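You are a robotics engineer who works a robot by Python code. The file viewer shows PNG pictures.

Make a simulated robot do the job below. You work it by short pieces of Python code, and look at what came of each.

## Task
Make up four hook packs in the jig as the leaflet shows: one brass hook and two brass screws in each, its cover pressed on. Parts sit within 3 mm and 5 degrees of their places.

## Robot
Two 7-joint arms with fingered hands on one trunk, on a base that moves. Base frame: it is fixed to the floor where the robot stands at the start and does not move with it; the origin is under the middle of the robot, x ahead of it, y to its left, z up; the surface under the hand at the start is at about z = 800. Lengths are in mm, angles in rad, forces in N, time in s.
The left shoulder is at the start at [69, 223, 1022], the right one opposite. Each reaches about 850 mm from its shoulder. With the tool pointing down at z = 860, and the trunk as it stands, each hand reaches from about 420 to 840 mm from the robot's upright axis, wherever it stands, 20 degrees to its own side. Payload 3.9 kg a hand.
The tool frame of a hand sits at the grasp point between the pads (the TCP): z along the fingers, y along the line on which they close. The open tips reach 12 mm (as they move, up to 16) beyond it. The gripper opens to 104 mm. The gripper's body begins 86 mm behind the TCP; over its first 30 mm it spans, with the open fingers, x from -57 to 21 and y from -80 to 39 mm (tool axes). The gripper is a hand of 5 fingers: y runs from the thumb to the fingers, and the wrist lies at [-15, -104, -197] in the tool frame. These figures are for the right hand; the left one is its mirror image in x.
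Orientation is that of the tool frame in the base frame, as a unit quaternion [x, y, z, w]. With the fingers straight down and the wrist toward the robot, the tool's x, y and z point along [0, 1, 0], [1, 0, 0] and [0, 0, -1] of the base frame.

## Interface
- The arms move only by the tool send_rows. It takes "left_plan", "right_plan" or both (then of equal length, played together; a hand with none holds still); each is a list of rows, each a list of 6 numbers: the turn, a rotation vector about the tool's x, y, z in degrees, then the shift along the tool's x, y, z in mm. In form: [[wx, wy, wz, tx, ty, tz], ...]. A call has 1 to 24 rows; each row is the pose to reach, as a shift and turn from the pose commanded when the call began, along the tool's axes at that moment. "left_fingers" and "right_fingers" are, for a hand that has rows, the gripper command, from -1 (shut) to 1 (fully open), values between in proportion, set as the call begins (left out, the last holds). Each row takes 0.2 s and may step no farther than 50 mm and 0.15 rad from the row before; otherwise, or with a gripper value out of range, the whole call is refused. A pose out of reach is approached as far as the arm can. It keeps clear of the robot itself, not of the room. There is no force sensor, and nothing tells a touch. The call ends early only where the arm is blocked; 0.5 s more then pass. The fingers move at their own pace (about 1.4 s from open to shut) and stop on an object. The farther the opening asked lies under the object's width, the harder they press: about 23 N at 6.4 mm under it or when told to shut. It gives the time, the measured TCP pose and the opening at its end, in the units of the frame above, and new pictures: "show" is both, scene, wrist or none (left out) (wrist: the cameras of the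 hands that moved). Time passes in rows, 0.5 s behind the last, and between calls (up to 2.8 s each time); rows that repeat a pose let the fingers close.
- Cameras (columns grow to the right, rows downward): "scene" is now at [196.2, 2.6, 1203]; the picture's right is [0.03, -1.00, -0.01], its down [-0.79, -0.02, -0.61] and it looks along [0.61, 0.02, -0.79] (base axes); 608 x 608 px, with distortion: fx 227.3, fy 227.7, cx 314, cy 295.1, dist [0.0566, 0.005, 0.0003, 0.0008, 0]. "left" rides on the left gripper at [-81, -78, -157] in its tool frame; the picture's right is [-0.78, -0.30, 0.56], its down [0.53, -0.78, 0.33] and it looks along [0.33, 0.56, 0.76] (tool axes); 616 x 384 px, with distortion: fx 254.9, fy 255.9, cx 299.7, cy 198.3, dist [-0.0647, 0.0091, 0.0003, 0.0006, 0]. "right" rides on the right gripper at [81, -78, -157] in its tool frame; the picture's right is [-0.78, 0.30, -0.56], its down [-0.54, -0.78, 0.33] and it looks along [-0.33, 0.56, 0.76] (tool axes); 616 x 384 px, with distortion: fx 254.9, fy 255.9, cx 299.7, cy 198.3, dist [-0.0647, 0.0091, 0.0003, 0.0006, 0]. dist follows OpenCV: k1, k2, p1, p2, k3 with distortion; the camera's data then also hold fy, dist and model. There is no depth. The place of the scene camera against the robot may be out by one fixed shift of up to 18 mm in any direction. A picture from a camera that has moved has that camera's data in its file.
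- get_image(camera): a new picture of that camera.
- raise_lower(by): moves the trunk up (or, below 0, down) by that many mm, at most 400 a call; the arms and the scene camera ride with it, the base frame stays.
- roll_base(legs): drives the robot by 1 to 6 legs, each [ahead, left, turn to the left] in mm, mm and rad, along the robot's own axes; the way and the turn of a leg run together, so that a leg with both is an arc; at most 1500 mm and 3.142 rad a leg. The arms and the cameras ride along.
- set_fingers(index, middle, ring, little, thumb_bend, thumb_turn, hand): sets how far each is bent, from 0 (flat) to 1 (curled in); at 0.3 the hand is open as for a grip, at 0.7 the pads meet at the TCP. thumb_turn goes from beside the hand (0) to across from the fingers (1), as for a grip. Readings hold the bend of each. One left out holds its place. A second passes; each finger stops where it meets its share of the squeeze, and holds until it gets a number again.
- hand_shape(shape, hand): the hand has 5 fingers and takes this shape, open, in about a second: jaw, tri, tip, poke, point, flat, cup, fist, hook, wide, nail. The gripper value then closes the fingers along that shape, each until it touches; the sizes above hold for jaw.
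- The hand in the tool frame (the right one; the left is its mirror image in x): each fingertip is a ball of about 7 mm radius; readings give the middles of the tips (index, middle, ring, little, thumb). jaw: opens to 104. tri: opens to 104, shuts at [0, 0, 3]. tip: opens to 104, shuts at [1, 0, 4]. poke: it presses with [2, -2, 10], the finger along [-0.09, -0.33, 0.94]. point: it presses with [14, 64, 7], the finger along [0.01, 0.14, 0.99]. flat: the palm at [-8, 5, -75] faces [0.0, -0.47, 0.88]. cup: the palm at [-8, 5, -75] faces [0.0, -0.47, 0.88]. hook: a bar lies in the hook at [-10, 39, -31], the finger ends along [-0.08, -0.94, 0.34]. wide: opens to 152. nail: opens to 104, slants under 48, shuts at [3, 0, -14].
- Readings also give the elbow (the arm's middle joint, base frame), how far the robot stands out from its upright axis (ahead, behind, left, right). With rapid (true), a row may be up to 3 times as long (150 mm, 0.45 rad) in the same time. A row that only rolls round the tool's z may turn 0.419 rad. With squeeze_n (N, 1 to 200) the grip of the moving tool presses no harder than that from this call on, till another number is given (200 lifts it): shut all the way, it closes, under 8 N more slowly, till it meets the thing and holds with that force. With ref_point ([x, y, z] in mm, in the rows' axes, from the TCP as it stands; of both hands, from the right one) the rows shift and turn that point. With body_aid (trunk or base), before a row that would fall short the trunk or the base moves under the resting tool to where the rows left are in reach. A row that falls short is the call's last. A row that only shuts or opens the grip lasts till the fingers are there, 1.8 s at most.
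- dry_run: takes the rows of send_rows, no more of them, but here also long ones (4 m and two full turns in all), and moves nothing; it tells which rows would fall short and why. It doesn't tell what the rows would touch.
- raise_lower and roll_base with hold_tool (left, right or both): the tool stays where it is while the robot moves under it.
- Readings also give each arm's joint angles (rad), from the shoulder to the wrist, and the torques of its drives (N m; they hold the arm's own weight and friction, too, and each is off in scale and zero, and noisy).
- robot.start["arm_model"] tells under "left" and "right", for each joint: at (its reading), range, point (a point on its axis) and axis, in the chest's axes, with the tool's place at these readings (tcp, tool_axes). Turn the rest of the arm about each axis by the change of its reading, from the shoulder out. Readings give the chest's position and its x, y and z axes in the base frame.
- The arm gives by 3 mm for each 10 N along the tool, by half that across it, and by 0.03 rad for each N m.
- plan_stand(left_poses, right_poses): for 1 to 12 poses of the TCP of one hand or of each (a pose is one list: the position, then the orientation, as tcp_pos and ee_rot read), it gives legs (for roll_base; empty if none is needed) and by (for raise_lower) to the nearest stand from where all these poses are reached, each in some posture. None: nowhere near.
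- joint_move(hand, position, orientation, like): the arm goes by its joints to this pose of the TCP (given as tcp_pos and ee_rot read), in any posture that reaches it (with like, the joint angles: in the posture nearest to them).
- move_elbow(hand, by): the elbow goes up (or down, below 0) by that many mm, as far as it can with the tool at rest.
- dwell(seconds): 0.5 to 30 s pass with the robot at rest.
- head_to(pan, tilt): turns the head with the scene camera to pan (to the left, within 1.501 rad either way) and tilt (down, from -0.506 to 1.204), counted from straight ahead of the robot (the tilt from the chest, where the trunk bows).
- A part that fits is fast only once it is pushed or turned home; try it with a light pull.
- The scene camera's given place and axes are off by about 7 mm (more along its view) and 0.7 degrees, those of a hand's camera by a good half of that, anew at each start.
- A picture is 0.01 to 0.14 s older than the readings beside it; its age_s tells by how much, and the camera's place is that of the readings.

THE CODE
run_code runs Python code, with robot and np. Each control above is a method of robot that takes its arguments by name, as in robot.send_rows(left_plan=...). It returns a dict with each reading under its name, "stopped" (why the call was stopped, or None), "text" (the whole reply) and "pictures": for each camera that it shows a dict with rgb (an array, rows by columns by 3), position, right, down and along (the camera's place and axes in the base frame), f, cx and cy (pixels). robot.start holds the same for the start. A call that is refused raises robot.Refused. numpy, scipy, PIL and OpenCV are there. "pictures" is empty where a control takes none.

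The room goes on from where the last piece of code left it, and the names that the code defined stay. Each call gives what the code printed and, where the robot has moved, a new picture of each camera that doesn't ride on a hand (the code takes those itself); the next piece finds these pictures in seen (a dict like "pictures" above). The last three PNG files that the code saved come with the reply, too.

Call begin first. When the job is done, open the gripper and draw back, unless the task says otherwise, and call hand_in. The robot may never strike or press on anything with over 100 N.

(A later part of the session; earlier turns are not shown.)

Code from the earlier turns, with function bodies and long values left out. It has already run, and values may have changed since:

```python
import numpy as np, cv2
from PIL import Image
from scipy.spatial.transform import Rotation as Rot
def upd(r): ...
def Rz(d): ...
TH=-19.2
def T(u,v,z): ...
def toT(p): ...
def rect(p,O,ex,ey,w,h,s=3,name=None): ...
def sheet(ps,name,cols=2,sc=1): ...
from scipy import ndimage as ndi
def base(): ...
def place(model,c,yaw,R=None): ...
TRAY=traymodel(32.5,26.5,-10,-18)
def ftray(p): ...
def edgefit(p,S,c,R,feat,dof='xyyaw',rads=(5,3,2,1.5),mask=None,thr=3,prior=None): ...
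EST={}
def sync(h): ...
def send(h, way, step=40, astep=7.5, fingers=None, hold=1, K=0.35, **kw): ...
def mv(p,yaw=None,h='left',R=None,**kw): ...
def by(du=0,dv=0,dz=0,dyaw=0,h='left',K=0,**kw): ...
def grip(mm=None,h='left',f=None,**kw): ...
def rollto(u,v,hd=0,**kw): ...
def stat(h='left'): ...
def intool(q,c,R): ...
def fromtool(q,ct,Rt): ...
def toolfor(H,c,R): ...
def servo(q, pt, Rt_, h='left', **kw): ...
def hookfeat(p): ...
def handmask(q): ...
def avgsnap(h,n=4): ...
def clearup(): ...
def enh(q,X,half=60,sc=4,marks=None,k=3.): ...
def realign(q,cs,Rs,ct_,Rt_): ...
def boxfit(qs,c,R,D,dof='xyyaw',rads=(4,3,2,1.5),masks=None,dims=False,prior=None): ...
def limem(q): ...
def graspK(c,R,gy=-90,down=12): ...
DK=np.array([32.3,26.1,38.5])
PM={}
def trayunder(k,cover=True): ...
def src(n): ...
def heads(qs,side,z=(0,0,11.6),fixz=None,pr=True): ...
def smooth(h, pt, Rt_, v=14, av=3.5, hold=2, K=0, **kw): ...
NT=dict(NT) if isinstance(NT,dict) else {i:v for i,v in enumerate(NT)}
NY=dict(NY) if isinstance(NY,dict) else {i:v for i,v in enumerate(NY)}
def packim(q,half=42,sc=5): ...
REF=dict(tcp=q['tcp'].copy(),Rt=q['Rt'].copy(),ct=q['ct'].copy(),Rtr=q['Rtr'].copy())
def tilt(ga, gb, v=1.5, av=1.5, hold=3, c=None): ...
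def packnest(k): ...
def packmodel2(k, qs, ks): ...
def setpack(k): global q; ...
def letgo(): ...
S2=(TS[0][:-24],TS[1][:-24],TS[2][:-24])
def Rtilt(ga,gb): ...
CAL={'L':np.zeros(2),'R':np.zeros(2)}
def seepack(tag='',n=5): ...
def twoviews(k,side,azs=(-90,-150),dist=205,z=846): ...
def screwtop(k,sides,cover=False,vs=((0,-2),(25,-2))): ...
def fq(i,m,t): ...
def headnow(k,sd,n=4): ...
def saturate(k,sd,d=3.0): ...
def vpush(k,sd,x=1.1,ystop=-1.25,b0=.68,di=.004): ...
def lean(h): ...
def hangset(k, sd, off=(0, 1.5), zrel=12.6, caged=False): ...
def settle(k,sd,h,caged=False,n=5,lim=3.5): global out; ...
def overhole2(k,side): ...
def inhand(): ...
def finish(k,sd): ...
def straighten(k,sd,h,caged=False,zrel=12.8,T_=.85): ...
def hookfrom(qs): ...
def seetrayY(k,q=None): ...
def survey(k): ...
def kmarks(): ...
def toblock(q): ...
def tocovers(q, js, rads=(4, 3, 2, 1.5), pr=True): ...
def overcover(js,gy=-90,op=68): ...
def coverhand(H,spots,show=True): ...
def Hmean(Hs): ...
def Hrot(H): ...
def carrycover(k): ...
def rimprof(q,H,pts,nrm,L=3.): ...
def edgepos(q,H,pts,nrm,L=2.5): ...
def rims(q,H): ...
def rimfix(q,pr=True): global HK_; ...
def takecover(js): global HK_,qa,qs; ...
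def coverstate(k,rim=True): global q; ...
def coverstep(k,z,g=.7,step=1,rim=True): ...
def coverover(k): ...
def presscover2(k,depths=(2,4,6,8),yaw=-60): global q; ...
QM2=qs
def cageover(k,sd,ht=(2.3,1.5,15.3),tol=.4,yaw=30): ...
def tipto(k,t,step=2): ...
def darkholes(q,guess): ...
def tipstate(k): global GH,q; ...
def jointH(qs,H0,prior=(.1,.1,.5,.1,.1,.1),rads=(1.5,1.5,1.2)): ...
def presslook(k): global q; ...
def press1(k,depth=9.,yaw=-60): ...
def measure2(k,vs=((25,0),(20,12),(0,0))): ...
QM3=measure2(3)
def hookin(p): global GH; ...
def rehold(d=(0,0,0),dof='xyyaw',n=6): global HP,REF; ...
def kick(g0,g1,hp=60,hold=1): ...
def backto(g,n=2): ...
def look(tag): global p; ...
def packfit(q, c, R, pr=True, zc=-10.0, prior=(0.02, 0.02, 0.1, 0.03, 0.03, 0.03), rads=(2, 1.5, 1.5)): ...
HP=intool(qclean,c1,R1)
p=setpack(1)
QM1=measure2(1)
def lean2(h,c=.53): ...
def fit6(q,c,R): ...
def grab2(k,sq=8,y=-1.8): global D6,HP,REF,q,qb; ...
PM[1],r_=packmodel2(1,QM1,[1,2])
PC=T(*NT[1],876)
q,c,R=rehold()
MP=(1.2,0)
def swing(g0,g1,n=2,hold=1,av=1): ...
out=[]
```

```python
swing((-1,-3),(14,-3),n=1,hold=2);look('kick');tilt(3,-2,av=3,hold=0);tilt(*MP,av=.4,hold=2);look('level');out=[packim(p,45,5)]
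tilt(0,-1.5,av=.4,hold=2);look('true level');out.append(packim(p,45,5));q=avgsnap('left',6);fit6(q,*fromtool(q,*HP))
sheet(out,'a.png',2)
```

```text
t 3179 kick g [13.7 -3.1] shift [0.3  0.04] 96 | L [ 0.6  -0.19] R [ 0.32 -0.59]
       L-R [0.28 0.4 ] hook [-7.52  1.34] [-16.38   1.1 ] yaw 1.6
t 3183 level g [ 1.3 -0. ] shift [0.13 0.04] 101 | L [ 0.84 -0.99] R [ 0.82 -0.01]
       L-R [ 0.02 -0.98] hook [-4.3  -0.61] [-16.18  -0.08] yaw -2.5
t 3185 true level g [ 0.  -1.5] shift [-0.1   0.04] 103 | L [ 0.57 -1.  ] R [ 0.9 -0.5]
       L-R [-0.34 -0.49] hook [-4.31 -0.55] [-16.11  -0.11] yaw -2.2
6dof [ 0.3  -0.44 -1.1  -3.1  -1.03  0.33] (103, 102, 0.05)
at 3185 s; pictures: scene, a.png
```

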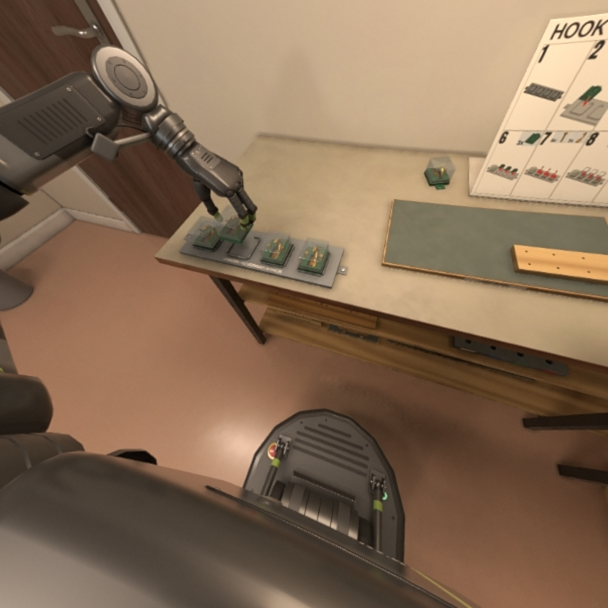

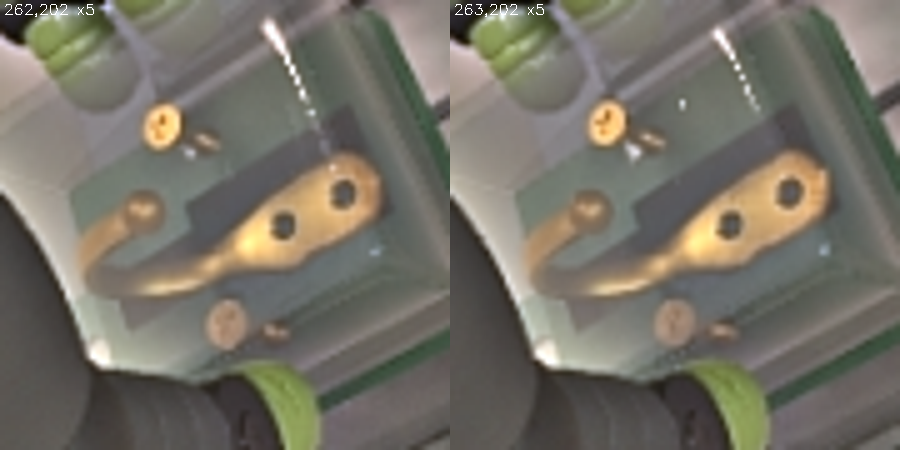

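```python
q=avgsnap('left',2);c,R=fromtool(q,*HP);HP=intool(q,c+R@[.15,-.2,-.45],R@Rot.from_rotvec([-1.3,.6,0],degrees=True).as_matrix())
REF['ct'],REF['Rtr']=REF['tcp']+REF['Rt']@HP[0],REF['Rt']@HP[1];rehold();tilt(0,0,av=.3);look('level')
p=setpack(1);e=toT(q['c']-q['cn']);Image.fromarray(enh(q,q['c'],90,4,None,1.3)).save('b.png');stat();print(e)
```

```text
in-hand [-0.18  0.05 -0.  ] [-0.27 -0.    0.  ] (102, 102, 0.06)
t 3187 level g [0.1 0.1] shift [ 0.3  -0.01] 93 | L [ 0.84 -1.59] R [ 0.62 -0.68]
       L-R [ 0.23 -0.91] hook [-4.17 -0.37] [-16.01   0.07] yaw -2.1
nest [478.83 615.03 814.91] -0.64 (220, 214, 0.08) | tray-nest [ 0.53  0.54 59.17] [ 0.03  0.07 -0.13]
nest [480.78 615.91 815.83] -0.64 (144, 139, 0.06) | tray-nest [ 0.05 -0.41 21.43] [ 0.02 -0.04 -0.07]
nest [478.46 614.79 819.56] -0.7 (60, 53, 0.06) | tray-nest [ 0.22  1.55 13.05] [0.04 0.22 0.48]
nest [480.22 616.38 814.11] -0.81 (131, 127, 0.05) | tray-nest [-0.75 -1.09 18.44] [0.09 0.13 0.06]
t 3194 low g [ 0.1 -0.1] shift [-0.17  0.16] 97 | L [-1.74 -1.14] R [ 0.87 -0.24]
nest [479.69 614.46 816.63] -0.62 (82, 71, 0.06) | tray-nest [0.64 1.13 8.44] [ 0.01 -0.13 -0.06]
t 3202 down g [-0.1  0.1] shift [0.18 0.36] 107 | L [-1.6  -0.99] R [ 0.84 -0.32]
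cmd [479.24 610.89 843.95] err [ 0.04  0.54 -0.45] [ 0.05  0.26 -0.04] w 48.7 tips [[-8.9, 29.0, 4.1], [9.8, 29.1, 3.2], [0.4, -34.9, 3.3]]
[0.64 1.13 8.44]
at 3203 s; pictures: scene, b.png
```

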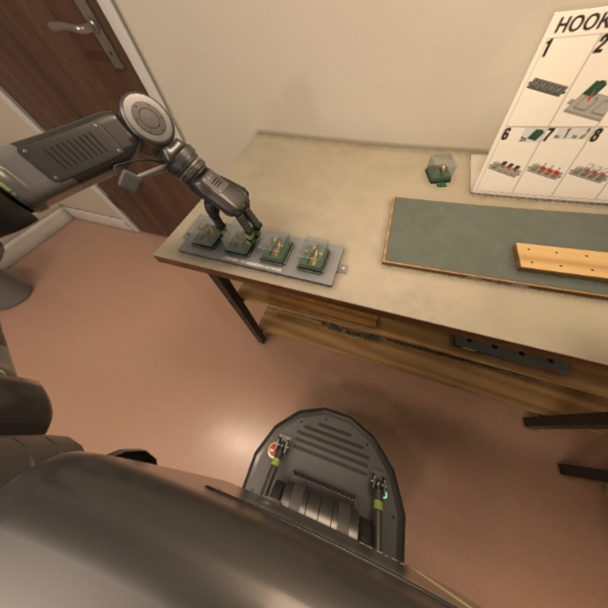

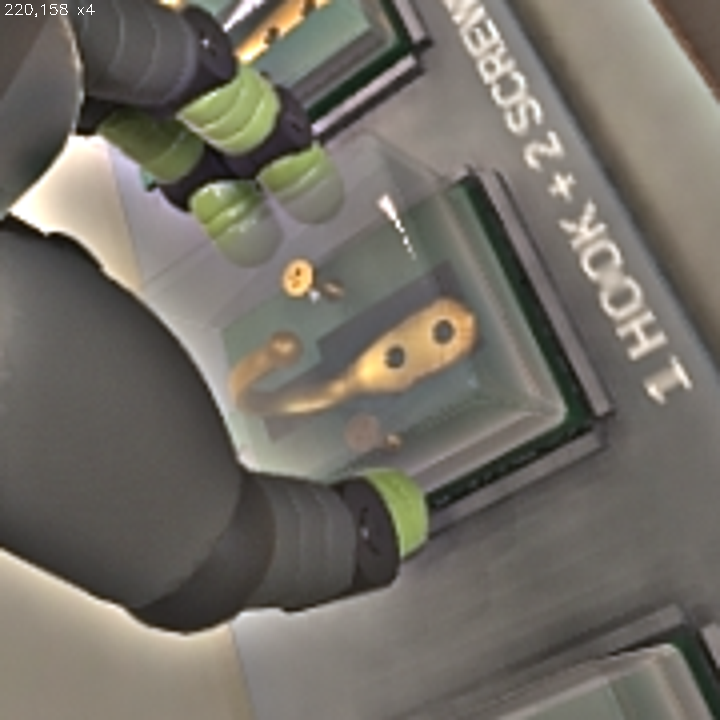

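```python
grip(f=-1,squeeze_n=4);by(hold=1);letgo();by(dz=15);mv((560,580,905),-45);QM1=measure2(1)
for sd in (1,-1): z=heads(QM1,sd);print('lean',lean2(np.array(z[:2])).round(1))
```

```text
t 3207 open g [-0.3 -0. ] shift [ 0.47 -0.17] 120 | L [-1.53 -0.79] R [ 1.1  -0.53]
tray [481.08 614.42 826.96] -0.73 (308, 292, 0.1)
tray [480.81 614.17 825.16] -0.79 (313, 293, 0.11)
tray [481.53 614.73 825.05] -0.77 (421, 393, 0.08)
screw 1 [[-1.4, -0.82], [-1.42, -0.91], [-1.42, -0.87]] lean 3.7
screw -1 [[0.69, -0.27], [0.62, -0.22], [-3.5, -3.5]] lean 0.0
hook holes [-4.6 -0.6] [-15.71  -0.22] yaw -2.0 off a 1.39
hook holes [-3.89 -0.8 ] [-15.76  -0.13] yaw -3.2 off a 1.34
hook holes [-4.04 -0.71] [-15.92  -0.13] yaw -2.8 off a 1.18
side 1 head [-1.4  -0.87 11.55] r 3.44 off 1.65 n 72 med 0.10
lean 4.6
side -1 head [ 0.65 -0.29 11.28] r 3.47 off 0.72 n 72 med 0.09
lean 0.6
at 3216 s; pictures: scene, a.png
```

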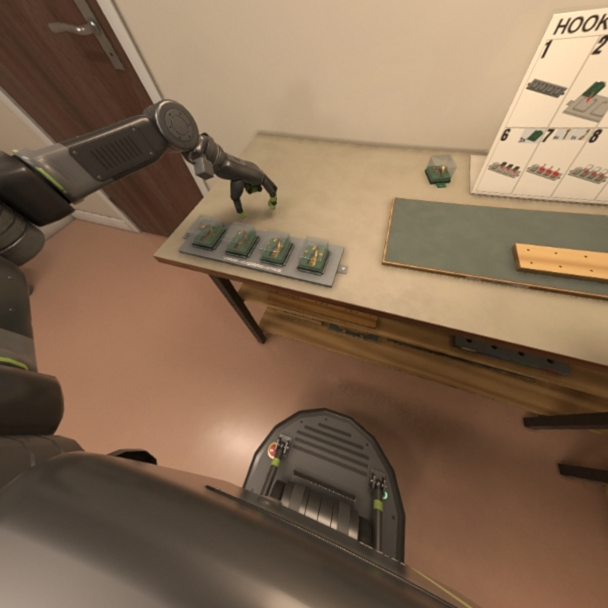

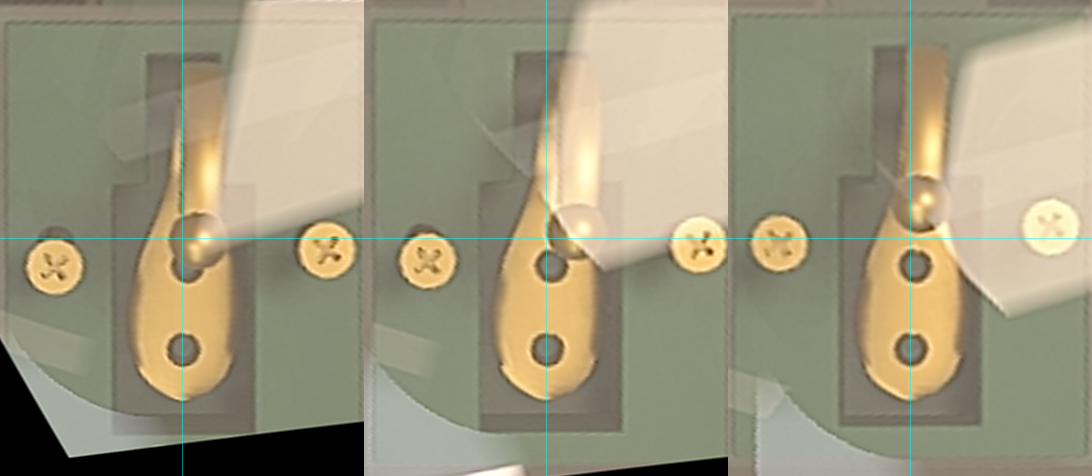

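```python
clearup();by(dz=25);mv((NT[1][0]+10,NT[1][1],905),-90)
PM[1],r_=packmodel2(1,QM1,[1,2]);print(r_);NT[1]=(480.3,614.4)
CAL['true']=(np.array([-1.41,-.87]),np.array([.65,-.27]))
grab2(1)
GH=[np.array([-4.,-.75]),np.array([-15.85,-.1])]
PC=T(*NT[1],876);rehold();tilt(0,0);q,c,R=rehold();fit6(q,c,R);look('level')
Image.fromarray(enh(q,c,75,5,place([TRAY[0],TRAY[1]],c,0,R),1.3)).save('a.png')
```

```text
[ -0.41   0.64 -11.     0.47] (143, 142, 0.11) (122, 120, 0.14)
    [ -0.37   0.62 -11.     0.26] (174, 170, 0.1) (133, 132, 0.13)
    [ -0.53   0.71 -11.     0.29] (254, 247, 0.1) (156, 153, 0.14)
[ -0.41   0.64 -11.     0.29]
tray [480.46 616.02 826.23] -1.0 (355, 347, 0.08) | cover-tray [-0.61 -0.34 38.49] [ 0.61  0.12 -0.13]
tray [479.43 615.15 826.74] -0.94 (349, 346, 0.08) | cover-tray [-0.1  -1.23 21.09] [ 0.09 -0.34 -0.03]
tray [479.76 614.76 825.79] -1.06 (292, 288, 0.05) | cover-tray [ 1.04 -0.94 -2.7 ] [-0.36  0.4  -0.11]
tray [478.95 614.78 826.04] -0.96 (270, 270, 0.05) | cover-tray [ 0.26 -1.04 -9.63] [ 0.14 -0.31 -0.42]
tray in tool [-0.32 -1.7  18.62]
6dof [ 0.18 -0.09 -0.7  -1.84 -1.56  0.45] (120, 120, 0.05)
cal [-0.3   0.31] [-0.34  0.3 ]
t 3225 before g [ 0. -0.] shift [-0.19  0.28] 123 | L [-1.41 -0.87] R [ 0.65 -0.27]
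t 3227 gripped g [0. 0.] shift [-0.02  0.  ] 105 | L [-1.39  0.15] R [0.56 1.46]
cmd [479.09 612.24 844.93] err [0.62 0.08 0.17] [0.12 0.   0.17] w 50.0 tips [[-9.4, 32.6, 3.5], [9.7, 31.8, 4.4], [0.0, -33.5, 2.9]]
cmd [479.09 612.24 864.93] err [0.84 0.05 0.07] [0.11 0.11 0.17] w 48.4 tips [[-10.0, 30.8, 4.1], [7.0, 31.3, 4.5], [0.0, -33.5, 2.9]]
in-hand [-0.39  0.06  0.  ] [-0.32  0.    0.  ] (99, 99, 0.08)
in-hand [ 0.02 -0.01  0.  ] [ 0.03 -0.    0.  ] (98, 98, 0.06)
6dof [ 0.38 -0.42 -0.95 -2.56 -0.94  0.37] (102, 102, 0.04)
t 3232 level g [0.1 0. ] shift [0.03 0.01] 98 | L [-1.18  1.21] R [0.83 1.42]
       L-R [-2.02 -0.21] hook [-4.32 -0.66] [-16.14  -0.14] yaw -2.5
at 3233 s; pictures: scene, a.png
```

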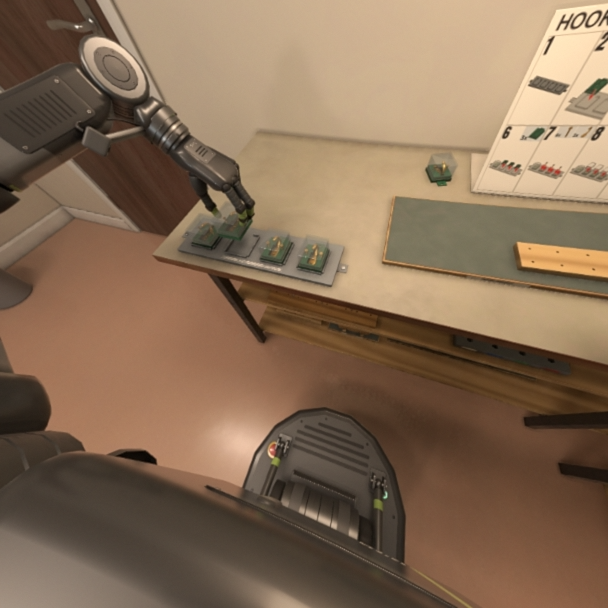

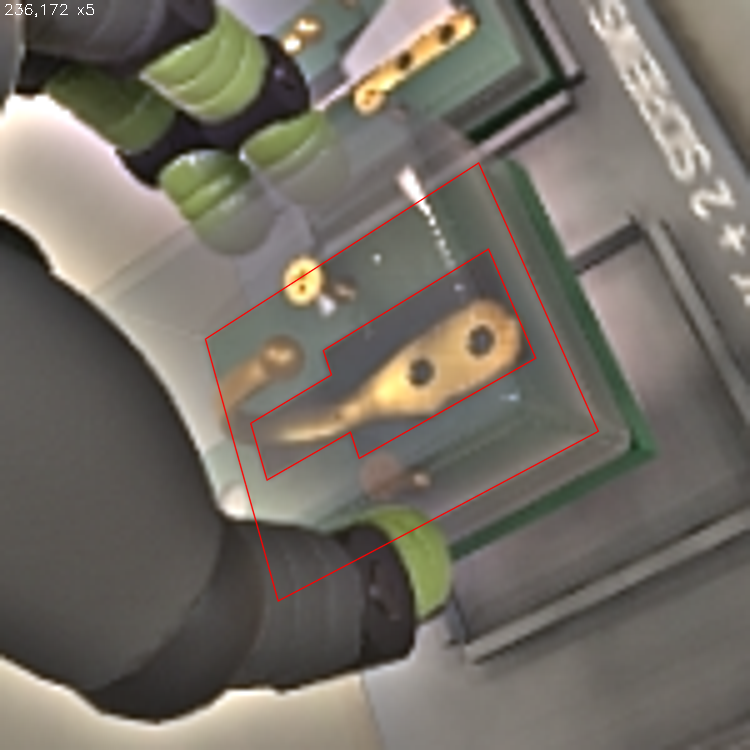

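```python
swing((0,3),(0,-16),n=1,hold=2);tilt(0,-3,av=3,hold=0);tilt(0,-.7,av=.5,hold=2);look('after b');out=[packim(p,45,5)]
for i in range(2):
    tilt(-4,-2.5,av=.5,hold=2);look('pre');swing((-4,-2.5),(15,-2.5),n=1,hold=2);tilt(3,-2,av=3,hold=0);tilt(.5,-.7,av=.4,hold=2);look('level');out.append(packim(p,45,5))
    if min(p['L'][0],p['R'][0])>.85 or darkholes(p,GH)[0][1][0]>-15.5: break
sheet(out,'a.png',3)
```

```text
t 3239 after b g [-0.  -0.9] shift [0.78 0.29] 105 | L [ 0.95 -0.88] R [ 0.89 -0.82]
       L-R [ 0.06 -0.07] hook [-4.28 -0.6 ] [-16.17  -0.32] yaw -1.3
t 3243 pre g [-4.1 -2.5] shift [0.97 0.23] 97 | L [-1.61 -0.86] R [-1.81 -0.73]
       L-R [ 0.2  -0.13] hook [-4.44 -0.65] [-16.32  -0.25] yaw -1.9
t 3249 level g [ 0.9 -0.8] shift [0.62 0.29] 101 | L [ 0.99 -0.97] R [ 0.75 -0.71]
       L-R [ 0.24 -0.25] hook [-4.21 -0.65] [-16.04  -0.15] yaw -2.4
t 3253 pre g [-3.8 -2.5] shift [0.52 0.24] 98 | L [-1.57 -1.14] R [-1.76 -0.72]
       L-R [ 0.19 -0.42] hook [-4.16 -0.69] [-16.1   -0.25] yaw -2.1
t 3259 level g [ 0.5 -0.7] shift [0.53 0.38] 93 | L [ 0.96 -1.11] R [ 0.59 -0.72]
       L-R [ 0.37 -0.39] hook [-4.15 -0.49] [-15.98  -0.16] yaw -1.6
at 3259 s; pictures: scene, a.png
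```

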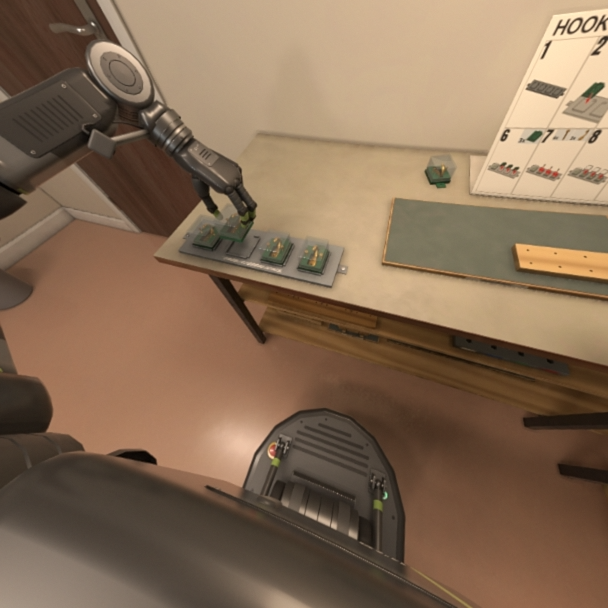

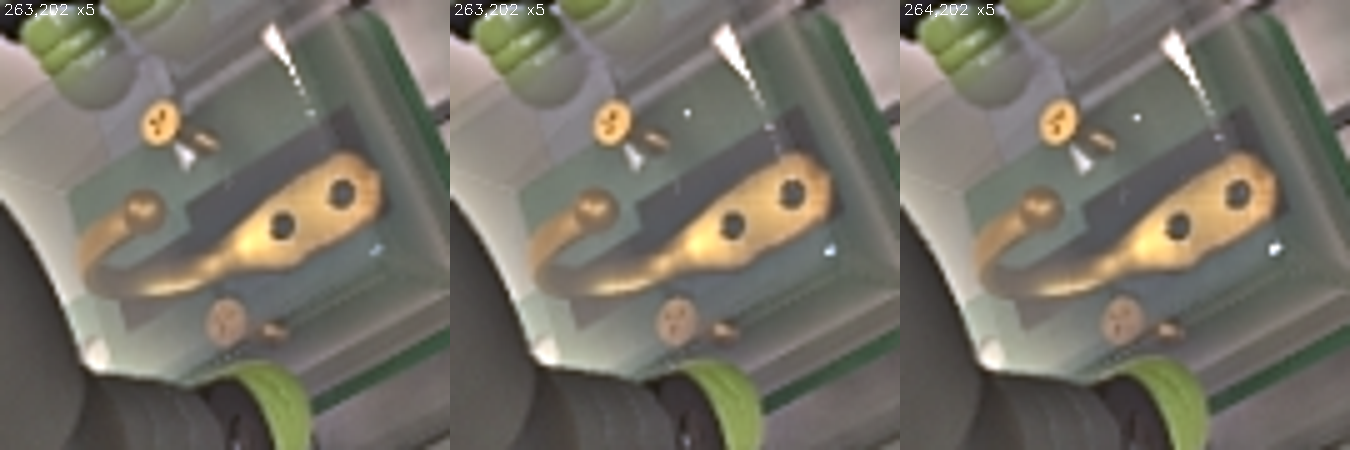

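```python
rehold();BT=(1.6,-1.8)
def nestlook(k):
    global q
    q=packnest(k);return (q['c']-q['cn'])@q['Rn']
def nestgo(z,xy=(0,0),g=1.,bt=BT,v=1.2):
    e=(q['c']-q['cn'])@q['Rn'];tg=np.r_[e[:2]+g*(np.array(xy)-e[:2]),z]
    pt,Rt_=toolfor(HP,q['cn']+q['Rn']@tg,q['Rn']@Rot.from_rotvec([-bt[1],bt[0],0],degrees=True).as_matrix());p0,R0_=EST['left']
    smooth('left',p0+pt-q['tcp'],Rt_@q['Rt'].T@R0_,v=v,av=.3,hold=2)
tilt(*BT,av=.3);e=nestlook(1);nestgo(30,v=3);e=nestlook(1);nestgo(21,v=2);e=nestlook(1);look('21')
for i in range(3):
    if np.abs(e[:2]).max()<.45: break
    nestgo(20.5,g=.6,v=.5);e=nestlook(1)
look('over');print(e)
```

```text
in-hand [0.58 0.36 0.  ] [-0.21  0.    0.  ] (97, 97, 0.07)
nest [479.73 613.87 815.46] -0.7 (218, 212, 0.07) | tray-nest [ 1.56 -1.55 59.82] [0.01 1.42 1.94]
nest [479.26 615.56 813.95] -0.65 (157, 149, 0.07) | tray-nest [-1.16  0.63 30.31] [0.05 1.42 2.05]
nest [478.84 615.73 814.79] -0.72 (147, 145, 0.06) | tray-nest [ 0.46  0.04 21.75] [0.02 1.98 1.36]
t 3267 21 g [ 2.  -1.4] shift [-0.95  0.12] 95 | L [ 1.84 -0.97] R [ 1.53 -0.65]
       L-R [ 0.3  -0.32] hook [-3.94 -0.61] [-16.69  -0.2 ] yaw -1.9
nest [478.45 614.66 814.73] -0.7 (133, 129, 0.07) | tray-nest [ 0.06 -0.01 19.66] [0.05 1.68 1.98]
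t 3269 over g [ 1.7 -2. ] shift [-0.64  0.09] 95 | L [ 0.91 -0.78] R [ 1.23 -0.67]
       L-R [-0.32 -0.11] hook [-4.08 -0.69] [-15.73  -0.36] yaw -1.6
[ 0.06 -0.01 19.66]
at 3269 s; pictures: scene
```

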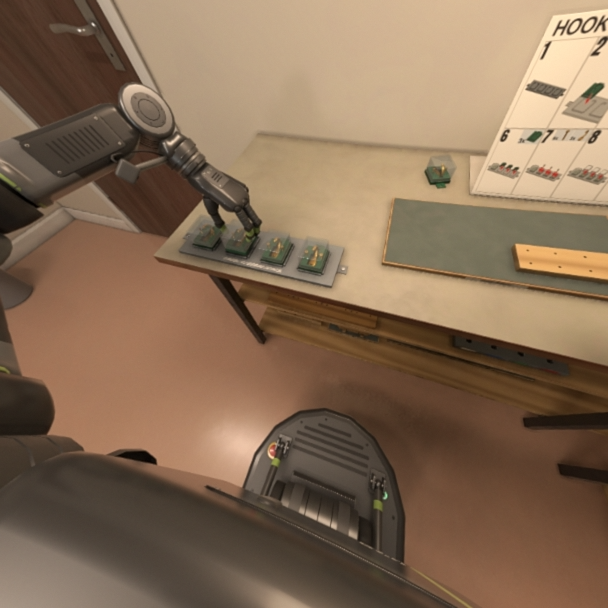

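```python
p0,R0_=EST['left']
def posefor(xy,z,bt):
    pt,Rt_=toolfor(HP,q['cn']+q['Rn']@[*xy,z],q['Rn']@Rot.from_rotvec([-bt[1],bt[0],0],degrees=True).as_matrix());return p0+pt-q['tcp'],Rt_@q['Rt'].T@R0_
W=[]
for i in range(1,23):
    s=min(1,i/4);u=max(0,(i-2)/20);W.append(posefor(e[:2]+s*(np.array([.9,-.35])-e[:2])+u*np.array([-.15,.15]),e[2]+(10.4-e[2])*u,np.array([1.7,-2.])*(1-u)+u*np.array([.6,-.7])))
send('left',W,step=49,astep=8,hold=2,K=0);e=nestlook(1);look('down');stat()
Image.fromarray(enh(q,q['c'],90,4,None,1.3)).save('b.png')
```

```text
nest [479.77 615.64 815.72] -0.57 (114, 114, 0.06) | tray-nest [ 0.61 -0.54 11.2 ] [-0.03  0.5   0.77]
t 3274 down g [ 0.5 -0.8] shift [-0.31  0.06] 107 | L [ 1.09 -0.82] R [ 0.51 -0.28]
       L-R [ 0.58 -0.53] hook [-3.93 -0.72] [-15.91  -0.22] yaw -2.4
cmd [480.49 612.87 844.97] err [ 0.43 -0.98  0.03] [ 0.32 -0.01  0.1 ] w 48.7 tips [[-7.3, 30.2, 4.2], [7.5, 30.3, 3.4], [0.5, -34.2, 3.3]]
at 3274 s; pictures: scene, b.png
```

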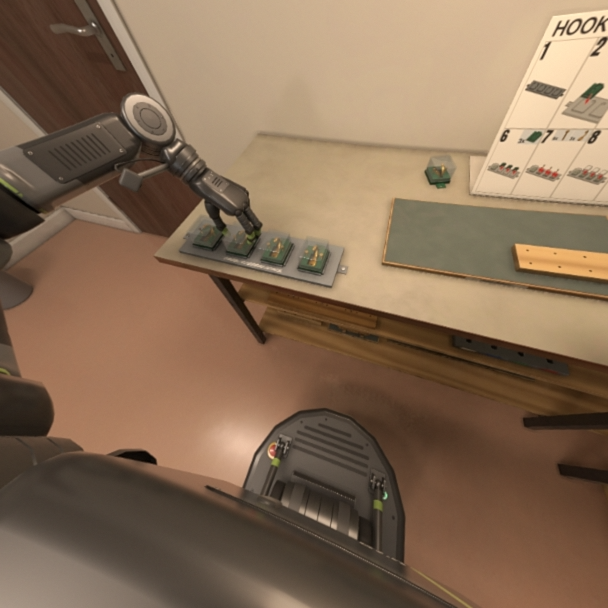

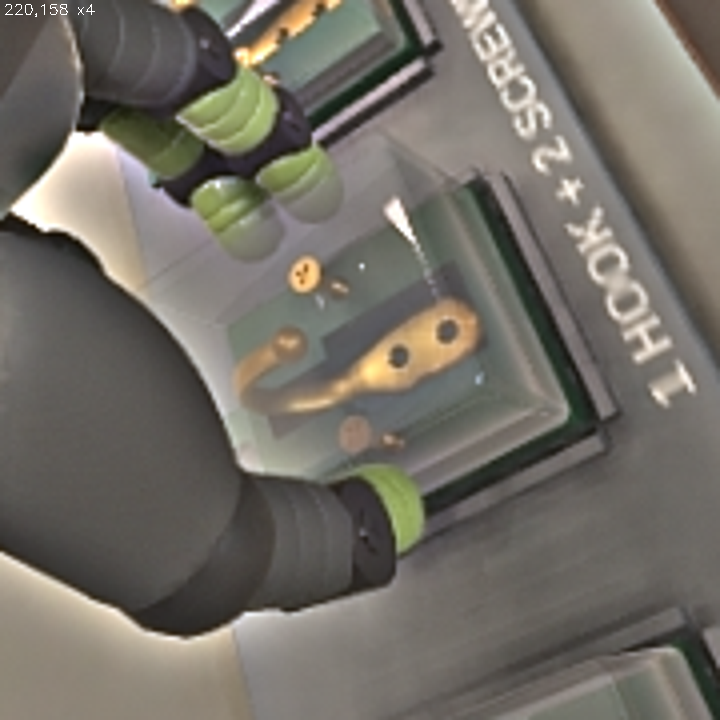

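```python
for s_ in (4,2,1): grip(f=-1,squeeze_n=s_);by(hold=1);look('squeeze %d'%s_)
letgo();by(dz=15);mv((560,580,905),-45);QM1=measure2(1)
for sd in (1,-1): z=heads(QM1,sd);print('lean',lean2(np.array(z[:2])).round(1))
```

```text
t 3275 squeeze 4 g [ 0.5 -0.8] shift [-0.4   0.33] 111 | L [ 0.96 -0.58] R [ 0.61 -0.18]
       L-R [ 0.35 -0.4 ] hook [-3.94 -0.79] [-15.98  -0.34] yaw -2.1
t 3276 squeeze 2 g [ 0.5 -1. ] shift [-0.47  0.3 ] 113 | L [ 1.   -0.58] R [ 0.6  -0.27]
       L-R [ 0.4  -0.31] hook [-3.93 -0.74] [-15.92  -0.37] yaw -1.8
t 3278 squeeze 1 g [ 0.5 -0.9] shift [-0.35  0.31] 116 | L [ 1.02 -0.71] R [ 0.69 -0.29]
       L-R [ 0.33 -0.43] hook [-3.87 -0.76] [-15.94  -0.4 ] yaw -1.7
t 3280 open g [ 0.5 -0.9] shift [-0.35  0.13] 122 | L [ 1.15 -0.63] R [ 0.75 -0.43]
tray [480.96 613.62 825.19] -0.91 (296, 293, 0.09)
tray [480.86 613.24 826.42] -1.07 (313, 307, 0.1)
tray [480.6  614.02 825.62] -0.98 (427, 419, 0.07)
screw 1 [[1.07, -0.93], [1.09, -0.98], [1.1, -0.91]] lean 2.4
screw -1 [[0.55, -0.18], [0.37, -0.15], [0.53, -0.14]] lean 0.0
hook holes [-4.54 -0.76] [-15.63  -0.38] yaw -2.0 off a 1.47
hook holes [-3.83 -0.85] [-15.71  -0.33] yaw -2.5 off a 1.39
hook holes [-3.95 -0.79] [-15.79  -0.34] yaw -2.2 off a 1.31
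side 1 head [ 1.11 -0.96 11.74] r 3.45 off 1.47 n 72 med 0.08
lean 3.5
side -1 head [ 0.51 -0.19 11.46] r 3.46 off 0.55 n 72 med 0.09
lean 0.0
at 3288 s; pictures: scene, a.png
```

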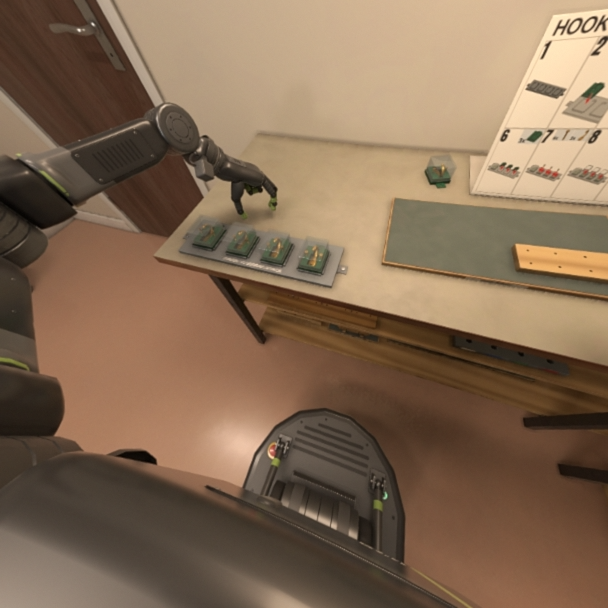

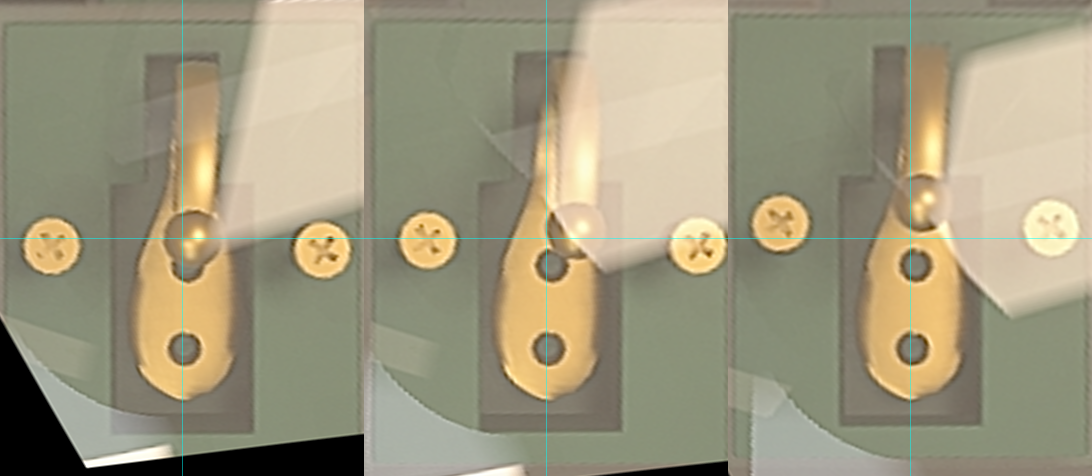

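```python
NY[0]=-.62;NY[1]=-.95;NT[1]=(480.5,614.0);PM[1],r1=packmodel2(1,QM1,[1,2])
clearup();by(dz=35);grip(30);rollto(-20,NT[0][1]-200)
QM0=measure2(0)
for sd in (1,-1): z=heads(QM0,sd);print('lean',lean2(np.array(z[:2])).round(1))
```

```text
[ -0.37   0.78 -11.     0.13] (134, 133, 0.11) (127, 127, 0.13)
    [ -0.38   0.74 -11.    -0.09] (174, 169, 0.09) (136, 135, 0.14)
    [ -0.57   0.84 -11.     0.06] (239, 235, 0.1) (159, 156, 0.15)
base [-18.65 510.88  -0.22]
tray [481.48 707.62 825.93] -0.79 (300, 297, 0.09)
tray [481.74 707.36 824.7 ] -0.79 (330, 325, 0.08)
tray [481.74 706.78 826.62] -0.82 (450, 440, 0.09)
screw 1 [[1.27, 1.02], [1.2, 1.04], [1.3, 1.08]] lean 3.4
screw -1 [[1.25, 0.55], [1.19, 0.53], [1.16, 0.62]] lean 2.5
hook holes [-3.55  0.28] [-13.28   2.41] yaw -12.3 off a 3.82
hook holes [-3.47  1.51] [-14.5    0.72] yaw 4.1 off a 2.60
hook holes [-6.6   1.26] [-18.4    1.24] yaw 0.1 off a -1.30
side 1 head [ 1.28  1.   11.84] r 3.42 off 1.63 n 72 med 0.07
lean 4.3
side -1 head [ 1.19  0.5  11.26] r 3.46 off 1.29 n 72 med 0.12
lean 3.2
at 3299 s; pictures: scene, a.png
```

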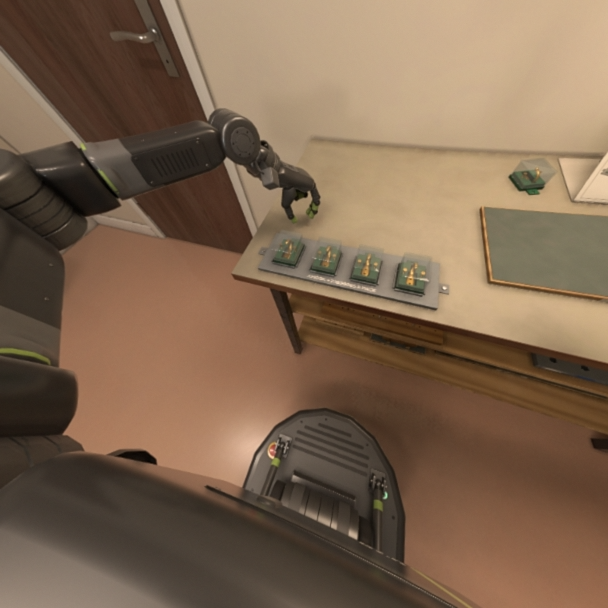

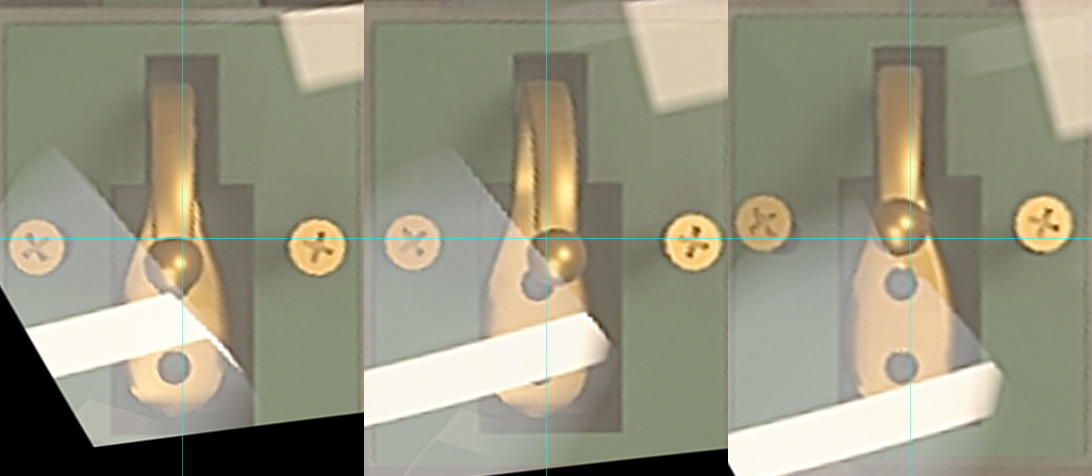

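```python
PM[0],r0=packmodel2(0,QM0,[0,1]);PM[2],r2=packmodel2(2,QM2,[2,3]);PM[3],r3=packmodel2(3,QM3,[2,3])
SV={}
def sideviews(k):
    qs=[]
    for du,dv,z,y in ((10,55,890,-15),(20,10,890,-80),(25,-10,890,25)):
        mv((NT[k][0]+du,NT[k][1]+dv,z),y,hold=2);q=avgsnap('left',6);q['hm']=handmask(q);m=ndi.binary_dilation((hookfeat(q)>.5)|q['hm'],iterations=1)
        ct,Rtr,st=edgefit(q,PM[k],T(*NT[k],826),Rz(TH+NY[k]),ftray(q),mask=m,rads=(4,3,2,1.5),dof='xy',thr=1.2)
        q['ct'],q['Rtr'],st=edgefit(q,PM[k],ct,Rtr,ftray(q),mask=m,rads=(2,1.5,1.5),dof='xyzyaw',thr=1.2);qs.append(q)
    SV[k]=qs
clearup();by(dz=30)
for k in range(4):
    if k: mv((520,base()[1]+200,915),-20);rollto(-20,NT[k][1]-200)
    sideviews(k)
for k in range(4):
    al=[realign(a,a['ct'],a['Rtr'],np.zeros(3),np.eye(3)) for a in SV[k]]
    c,R,_,st=boxfit(al,np.array([0,0,-10.5]),np.eye(3),DK,dof='6',rads=(1.5,1.5,1.2),masks=[limem(a)|a['hm'] for a in SV[k]],prior=[.1,.1,.1,.3,.3,.3]);print(k,c.round(2),Rot.from_matrix(R).as_rotvec(degrees=True).round(2),st)
sheet([enh(SV[k][i],SV[k][i]['ct']+[0,0,5],55,3,None,1.8) for i in range(3) for k in range(4)],'a.png',4)
```

```text
[ -0.32   0.75 -11.     0.11] (153, 149, 0.14) (115, 113, 0.11)
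    [ -0.31   0.78 -11.     0.06] (172, 167, 0.1) (136, 135, 0.12)
    [ -0.57   0.81 -11.     0.  ] (271, 259, 0.1) (145, 144, 0.16)
    [  0.55  -0.39 -11.     0.41] (273, 256, 0.14) (161, 157, 0.14)
    [  0.78  -0.53 -11.     0.32] (171, 163, 0.12) (128, 127, 0.11)
    [  0.53  -0.44 -11.     0.5 ] (243, 237, 0.12) (94, 90, 0.17)
    [ -0.15   0.65 -11.     0.46] (80, 79, 0.07) (126, 112, 0.16)
    [ -0.08   0.6  -11.     0.26] (109, 105, 0.07) (145, 133, 0.16)
    [ -0.1    0.64 -11.     0.29] (149, 145, 0.07) (154, 137, 0.24)
base [-19.26 404.99   0.18]
base [-21.57 321.91   0.29]
base [-23.17 224.04  -0.4 ]
0 [  0.36   0.73 -11.2 ] [ 0.14 -0.37  0.32] (254, 191)
1 [  0.38   0.5  -11.41] [-0.13 -0.98  0.11] (243, 208)
2 [  0.18   0.51 -10.98] [ 1.31 -1.11  0.02] (281, 224)
3 [-0.07  0.16 -9.8 ] [ 1.26 -0.3  -0.1 ] (245, 210)
at 3343 s; pictures: scene, a.png
```

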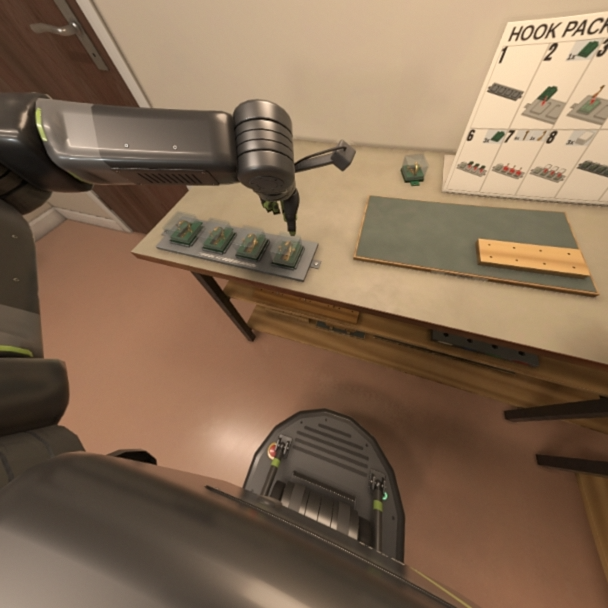

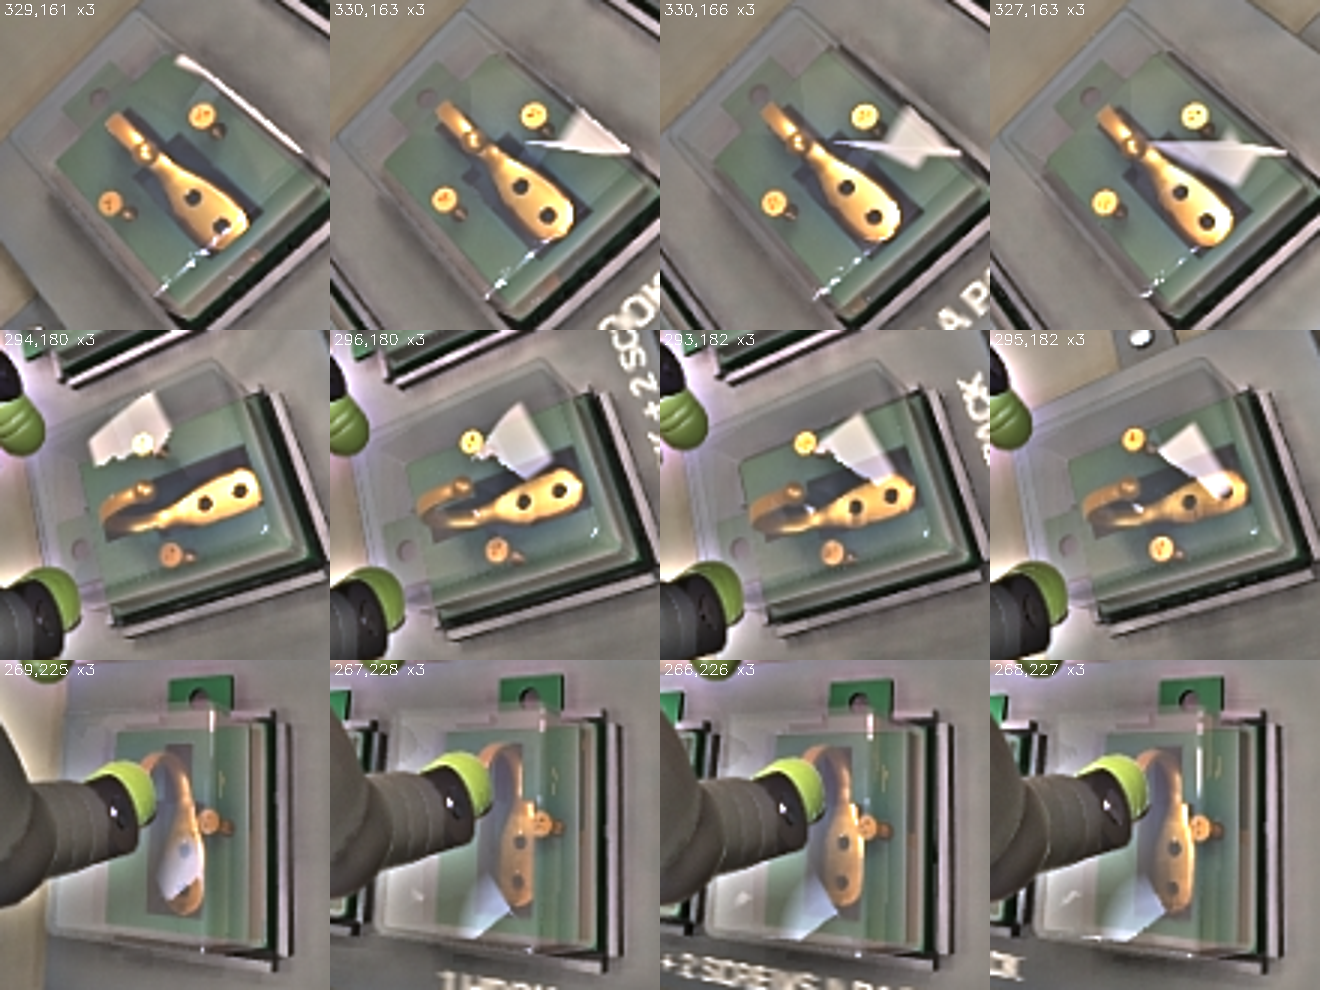

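```python
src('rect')
def face(q,which,s=10):
    c,R=q['ct'],q['Rtr'];q2=dict(q);f=q['f32'];f=f+.8*(f-cv2.GaussianBlur(f,(0,0),1.2));q2['rgb']=(255*np.clip(f/200,0,1)**.55).astype(np.uint8)
    o,ex={'near':([-32.4,14,4],[0,-1,0]),'right':([-14,-26.3,4],[1,0,0]),'left':([-2,26.3,4],[-1,0,0])}[which]
    return rect(q2,c+R@np.array(o,float),R@np.array(ex,float),-R[:,2],28,34,s)
sheet([face(SV[k][i],w) for i,w in ((1,'near'),(1,'left'),(2,'right')) for k in range(4)],'a.png',4)
```

```text
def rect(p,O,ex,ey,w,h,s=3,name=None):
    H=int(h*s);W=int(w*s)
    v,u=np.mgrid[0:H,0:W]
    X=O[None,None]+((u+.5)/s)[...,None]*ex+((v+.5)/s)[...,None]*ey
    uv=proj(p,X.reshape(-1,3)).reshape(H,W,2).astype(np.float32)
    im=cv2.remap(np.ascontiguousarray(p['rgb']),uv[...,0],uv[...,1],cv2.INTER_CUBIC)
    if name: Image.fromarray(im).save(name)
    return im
at 3343 s; pictures: a.png
```

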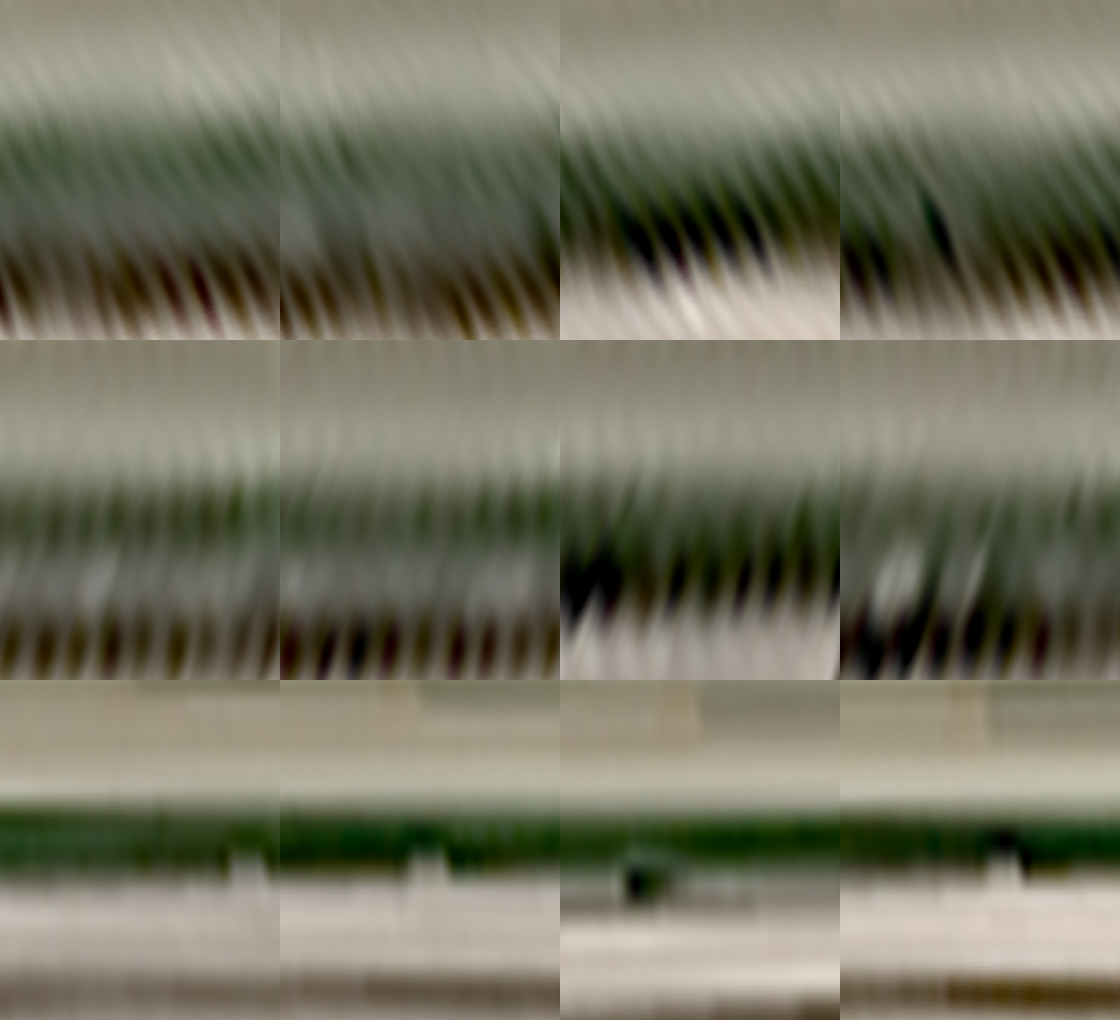

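```python
mv((540,NT[3][1]+20,915),-40);rollto(-20,NT[2][1]-325);mv((NT[2][0]+10,NT[2][1],905),-60)
upd(robot.hand_shape(shape='poke',hand='left'));NT[2]=(478.7,520.0)
im=press1(2,depth=10.);Image.fromarray(im).save('b.png')
by(dz=15,step=10);upd(robot.hand_shape(shape='tri',hand='left'));grip(30)
clearup();mv((540,NT[2][1]-50,915),-45);rollto(-20,NT[2][1]-188)
QM2=measure2(2)
```

```text
base [-18.36 198.08   0.29]
tip [ 1.43  1.51 24.67] [array([0.18, 0.22]), array([0.5 , 0.68])]
tip [-0.56 -0.93  5.16] [array([0.23, 0.18]), array([0.58, 0.55])]
tip [-1.82 -0.68  1.93] [array([0.41, 0.23]), array([0.59, 0.46])]
stopped None 3357.8
tip [-1.56 -1.1   2.23] [array([ 1.11, -0.97]), array([ 1.52, -0.65])]
base [-18.07 334.67   0.01]
tray [479.14 522.47 826.29] -1.2 (233, 226, 0.12)
tray [480.01 521.79 826.19] -1.3 (261, 230, 0.1)
tray [479.01 521.54 825.69] -1.15 (382, 369, 0.09)
screw 1 [[0.23, 0.27], [0.18, 0.23], [0.22, 0.27]] lean 0.0
screw -1 [[0.51, 0.5], [0.47, 0.47], [-3.8, -3.57]] lean 0.0
hook holes [-3.99  0.83] [-15.05   1.06] yaw -1.2 off a 2.05
hook holes [-3.32  0.92] [-15.14   1.1 ] yaw -0.9 off a 1.96
hook holes [-3.39  0.92] [-15.26   1.11] yaw -0.9 off a 1.84
at 3371 s; pictures: scene, b.png, a.png
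```

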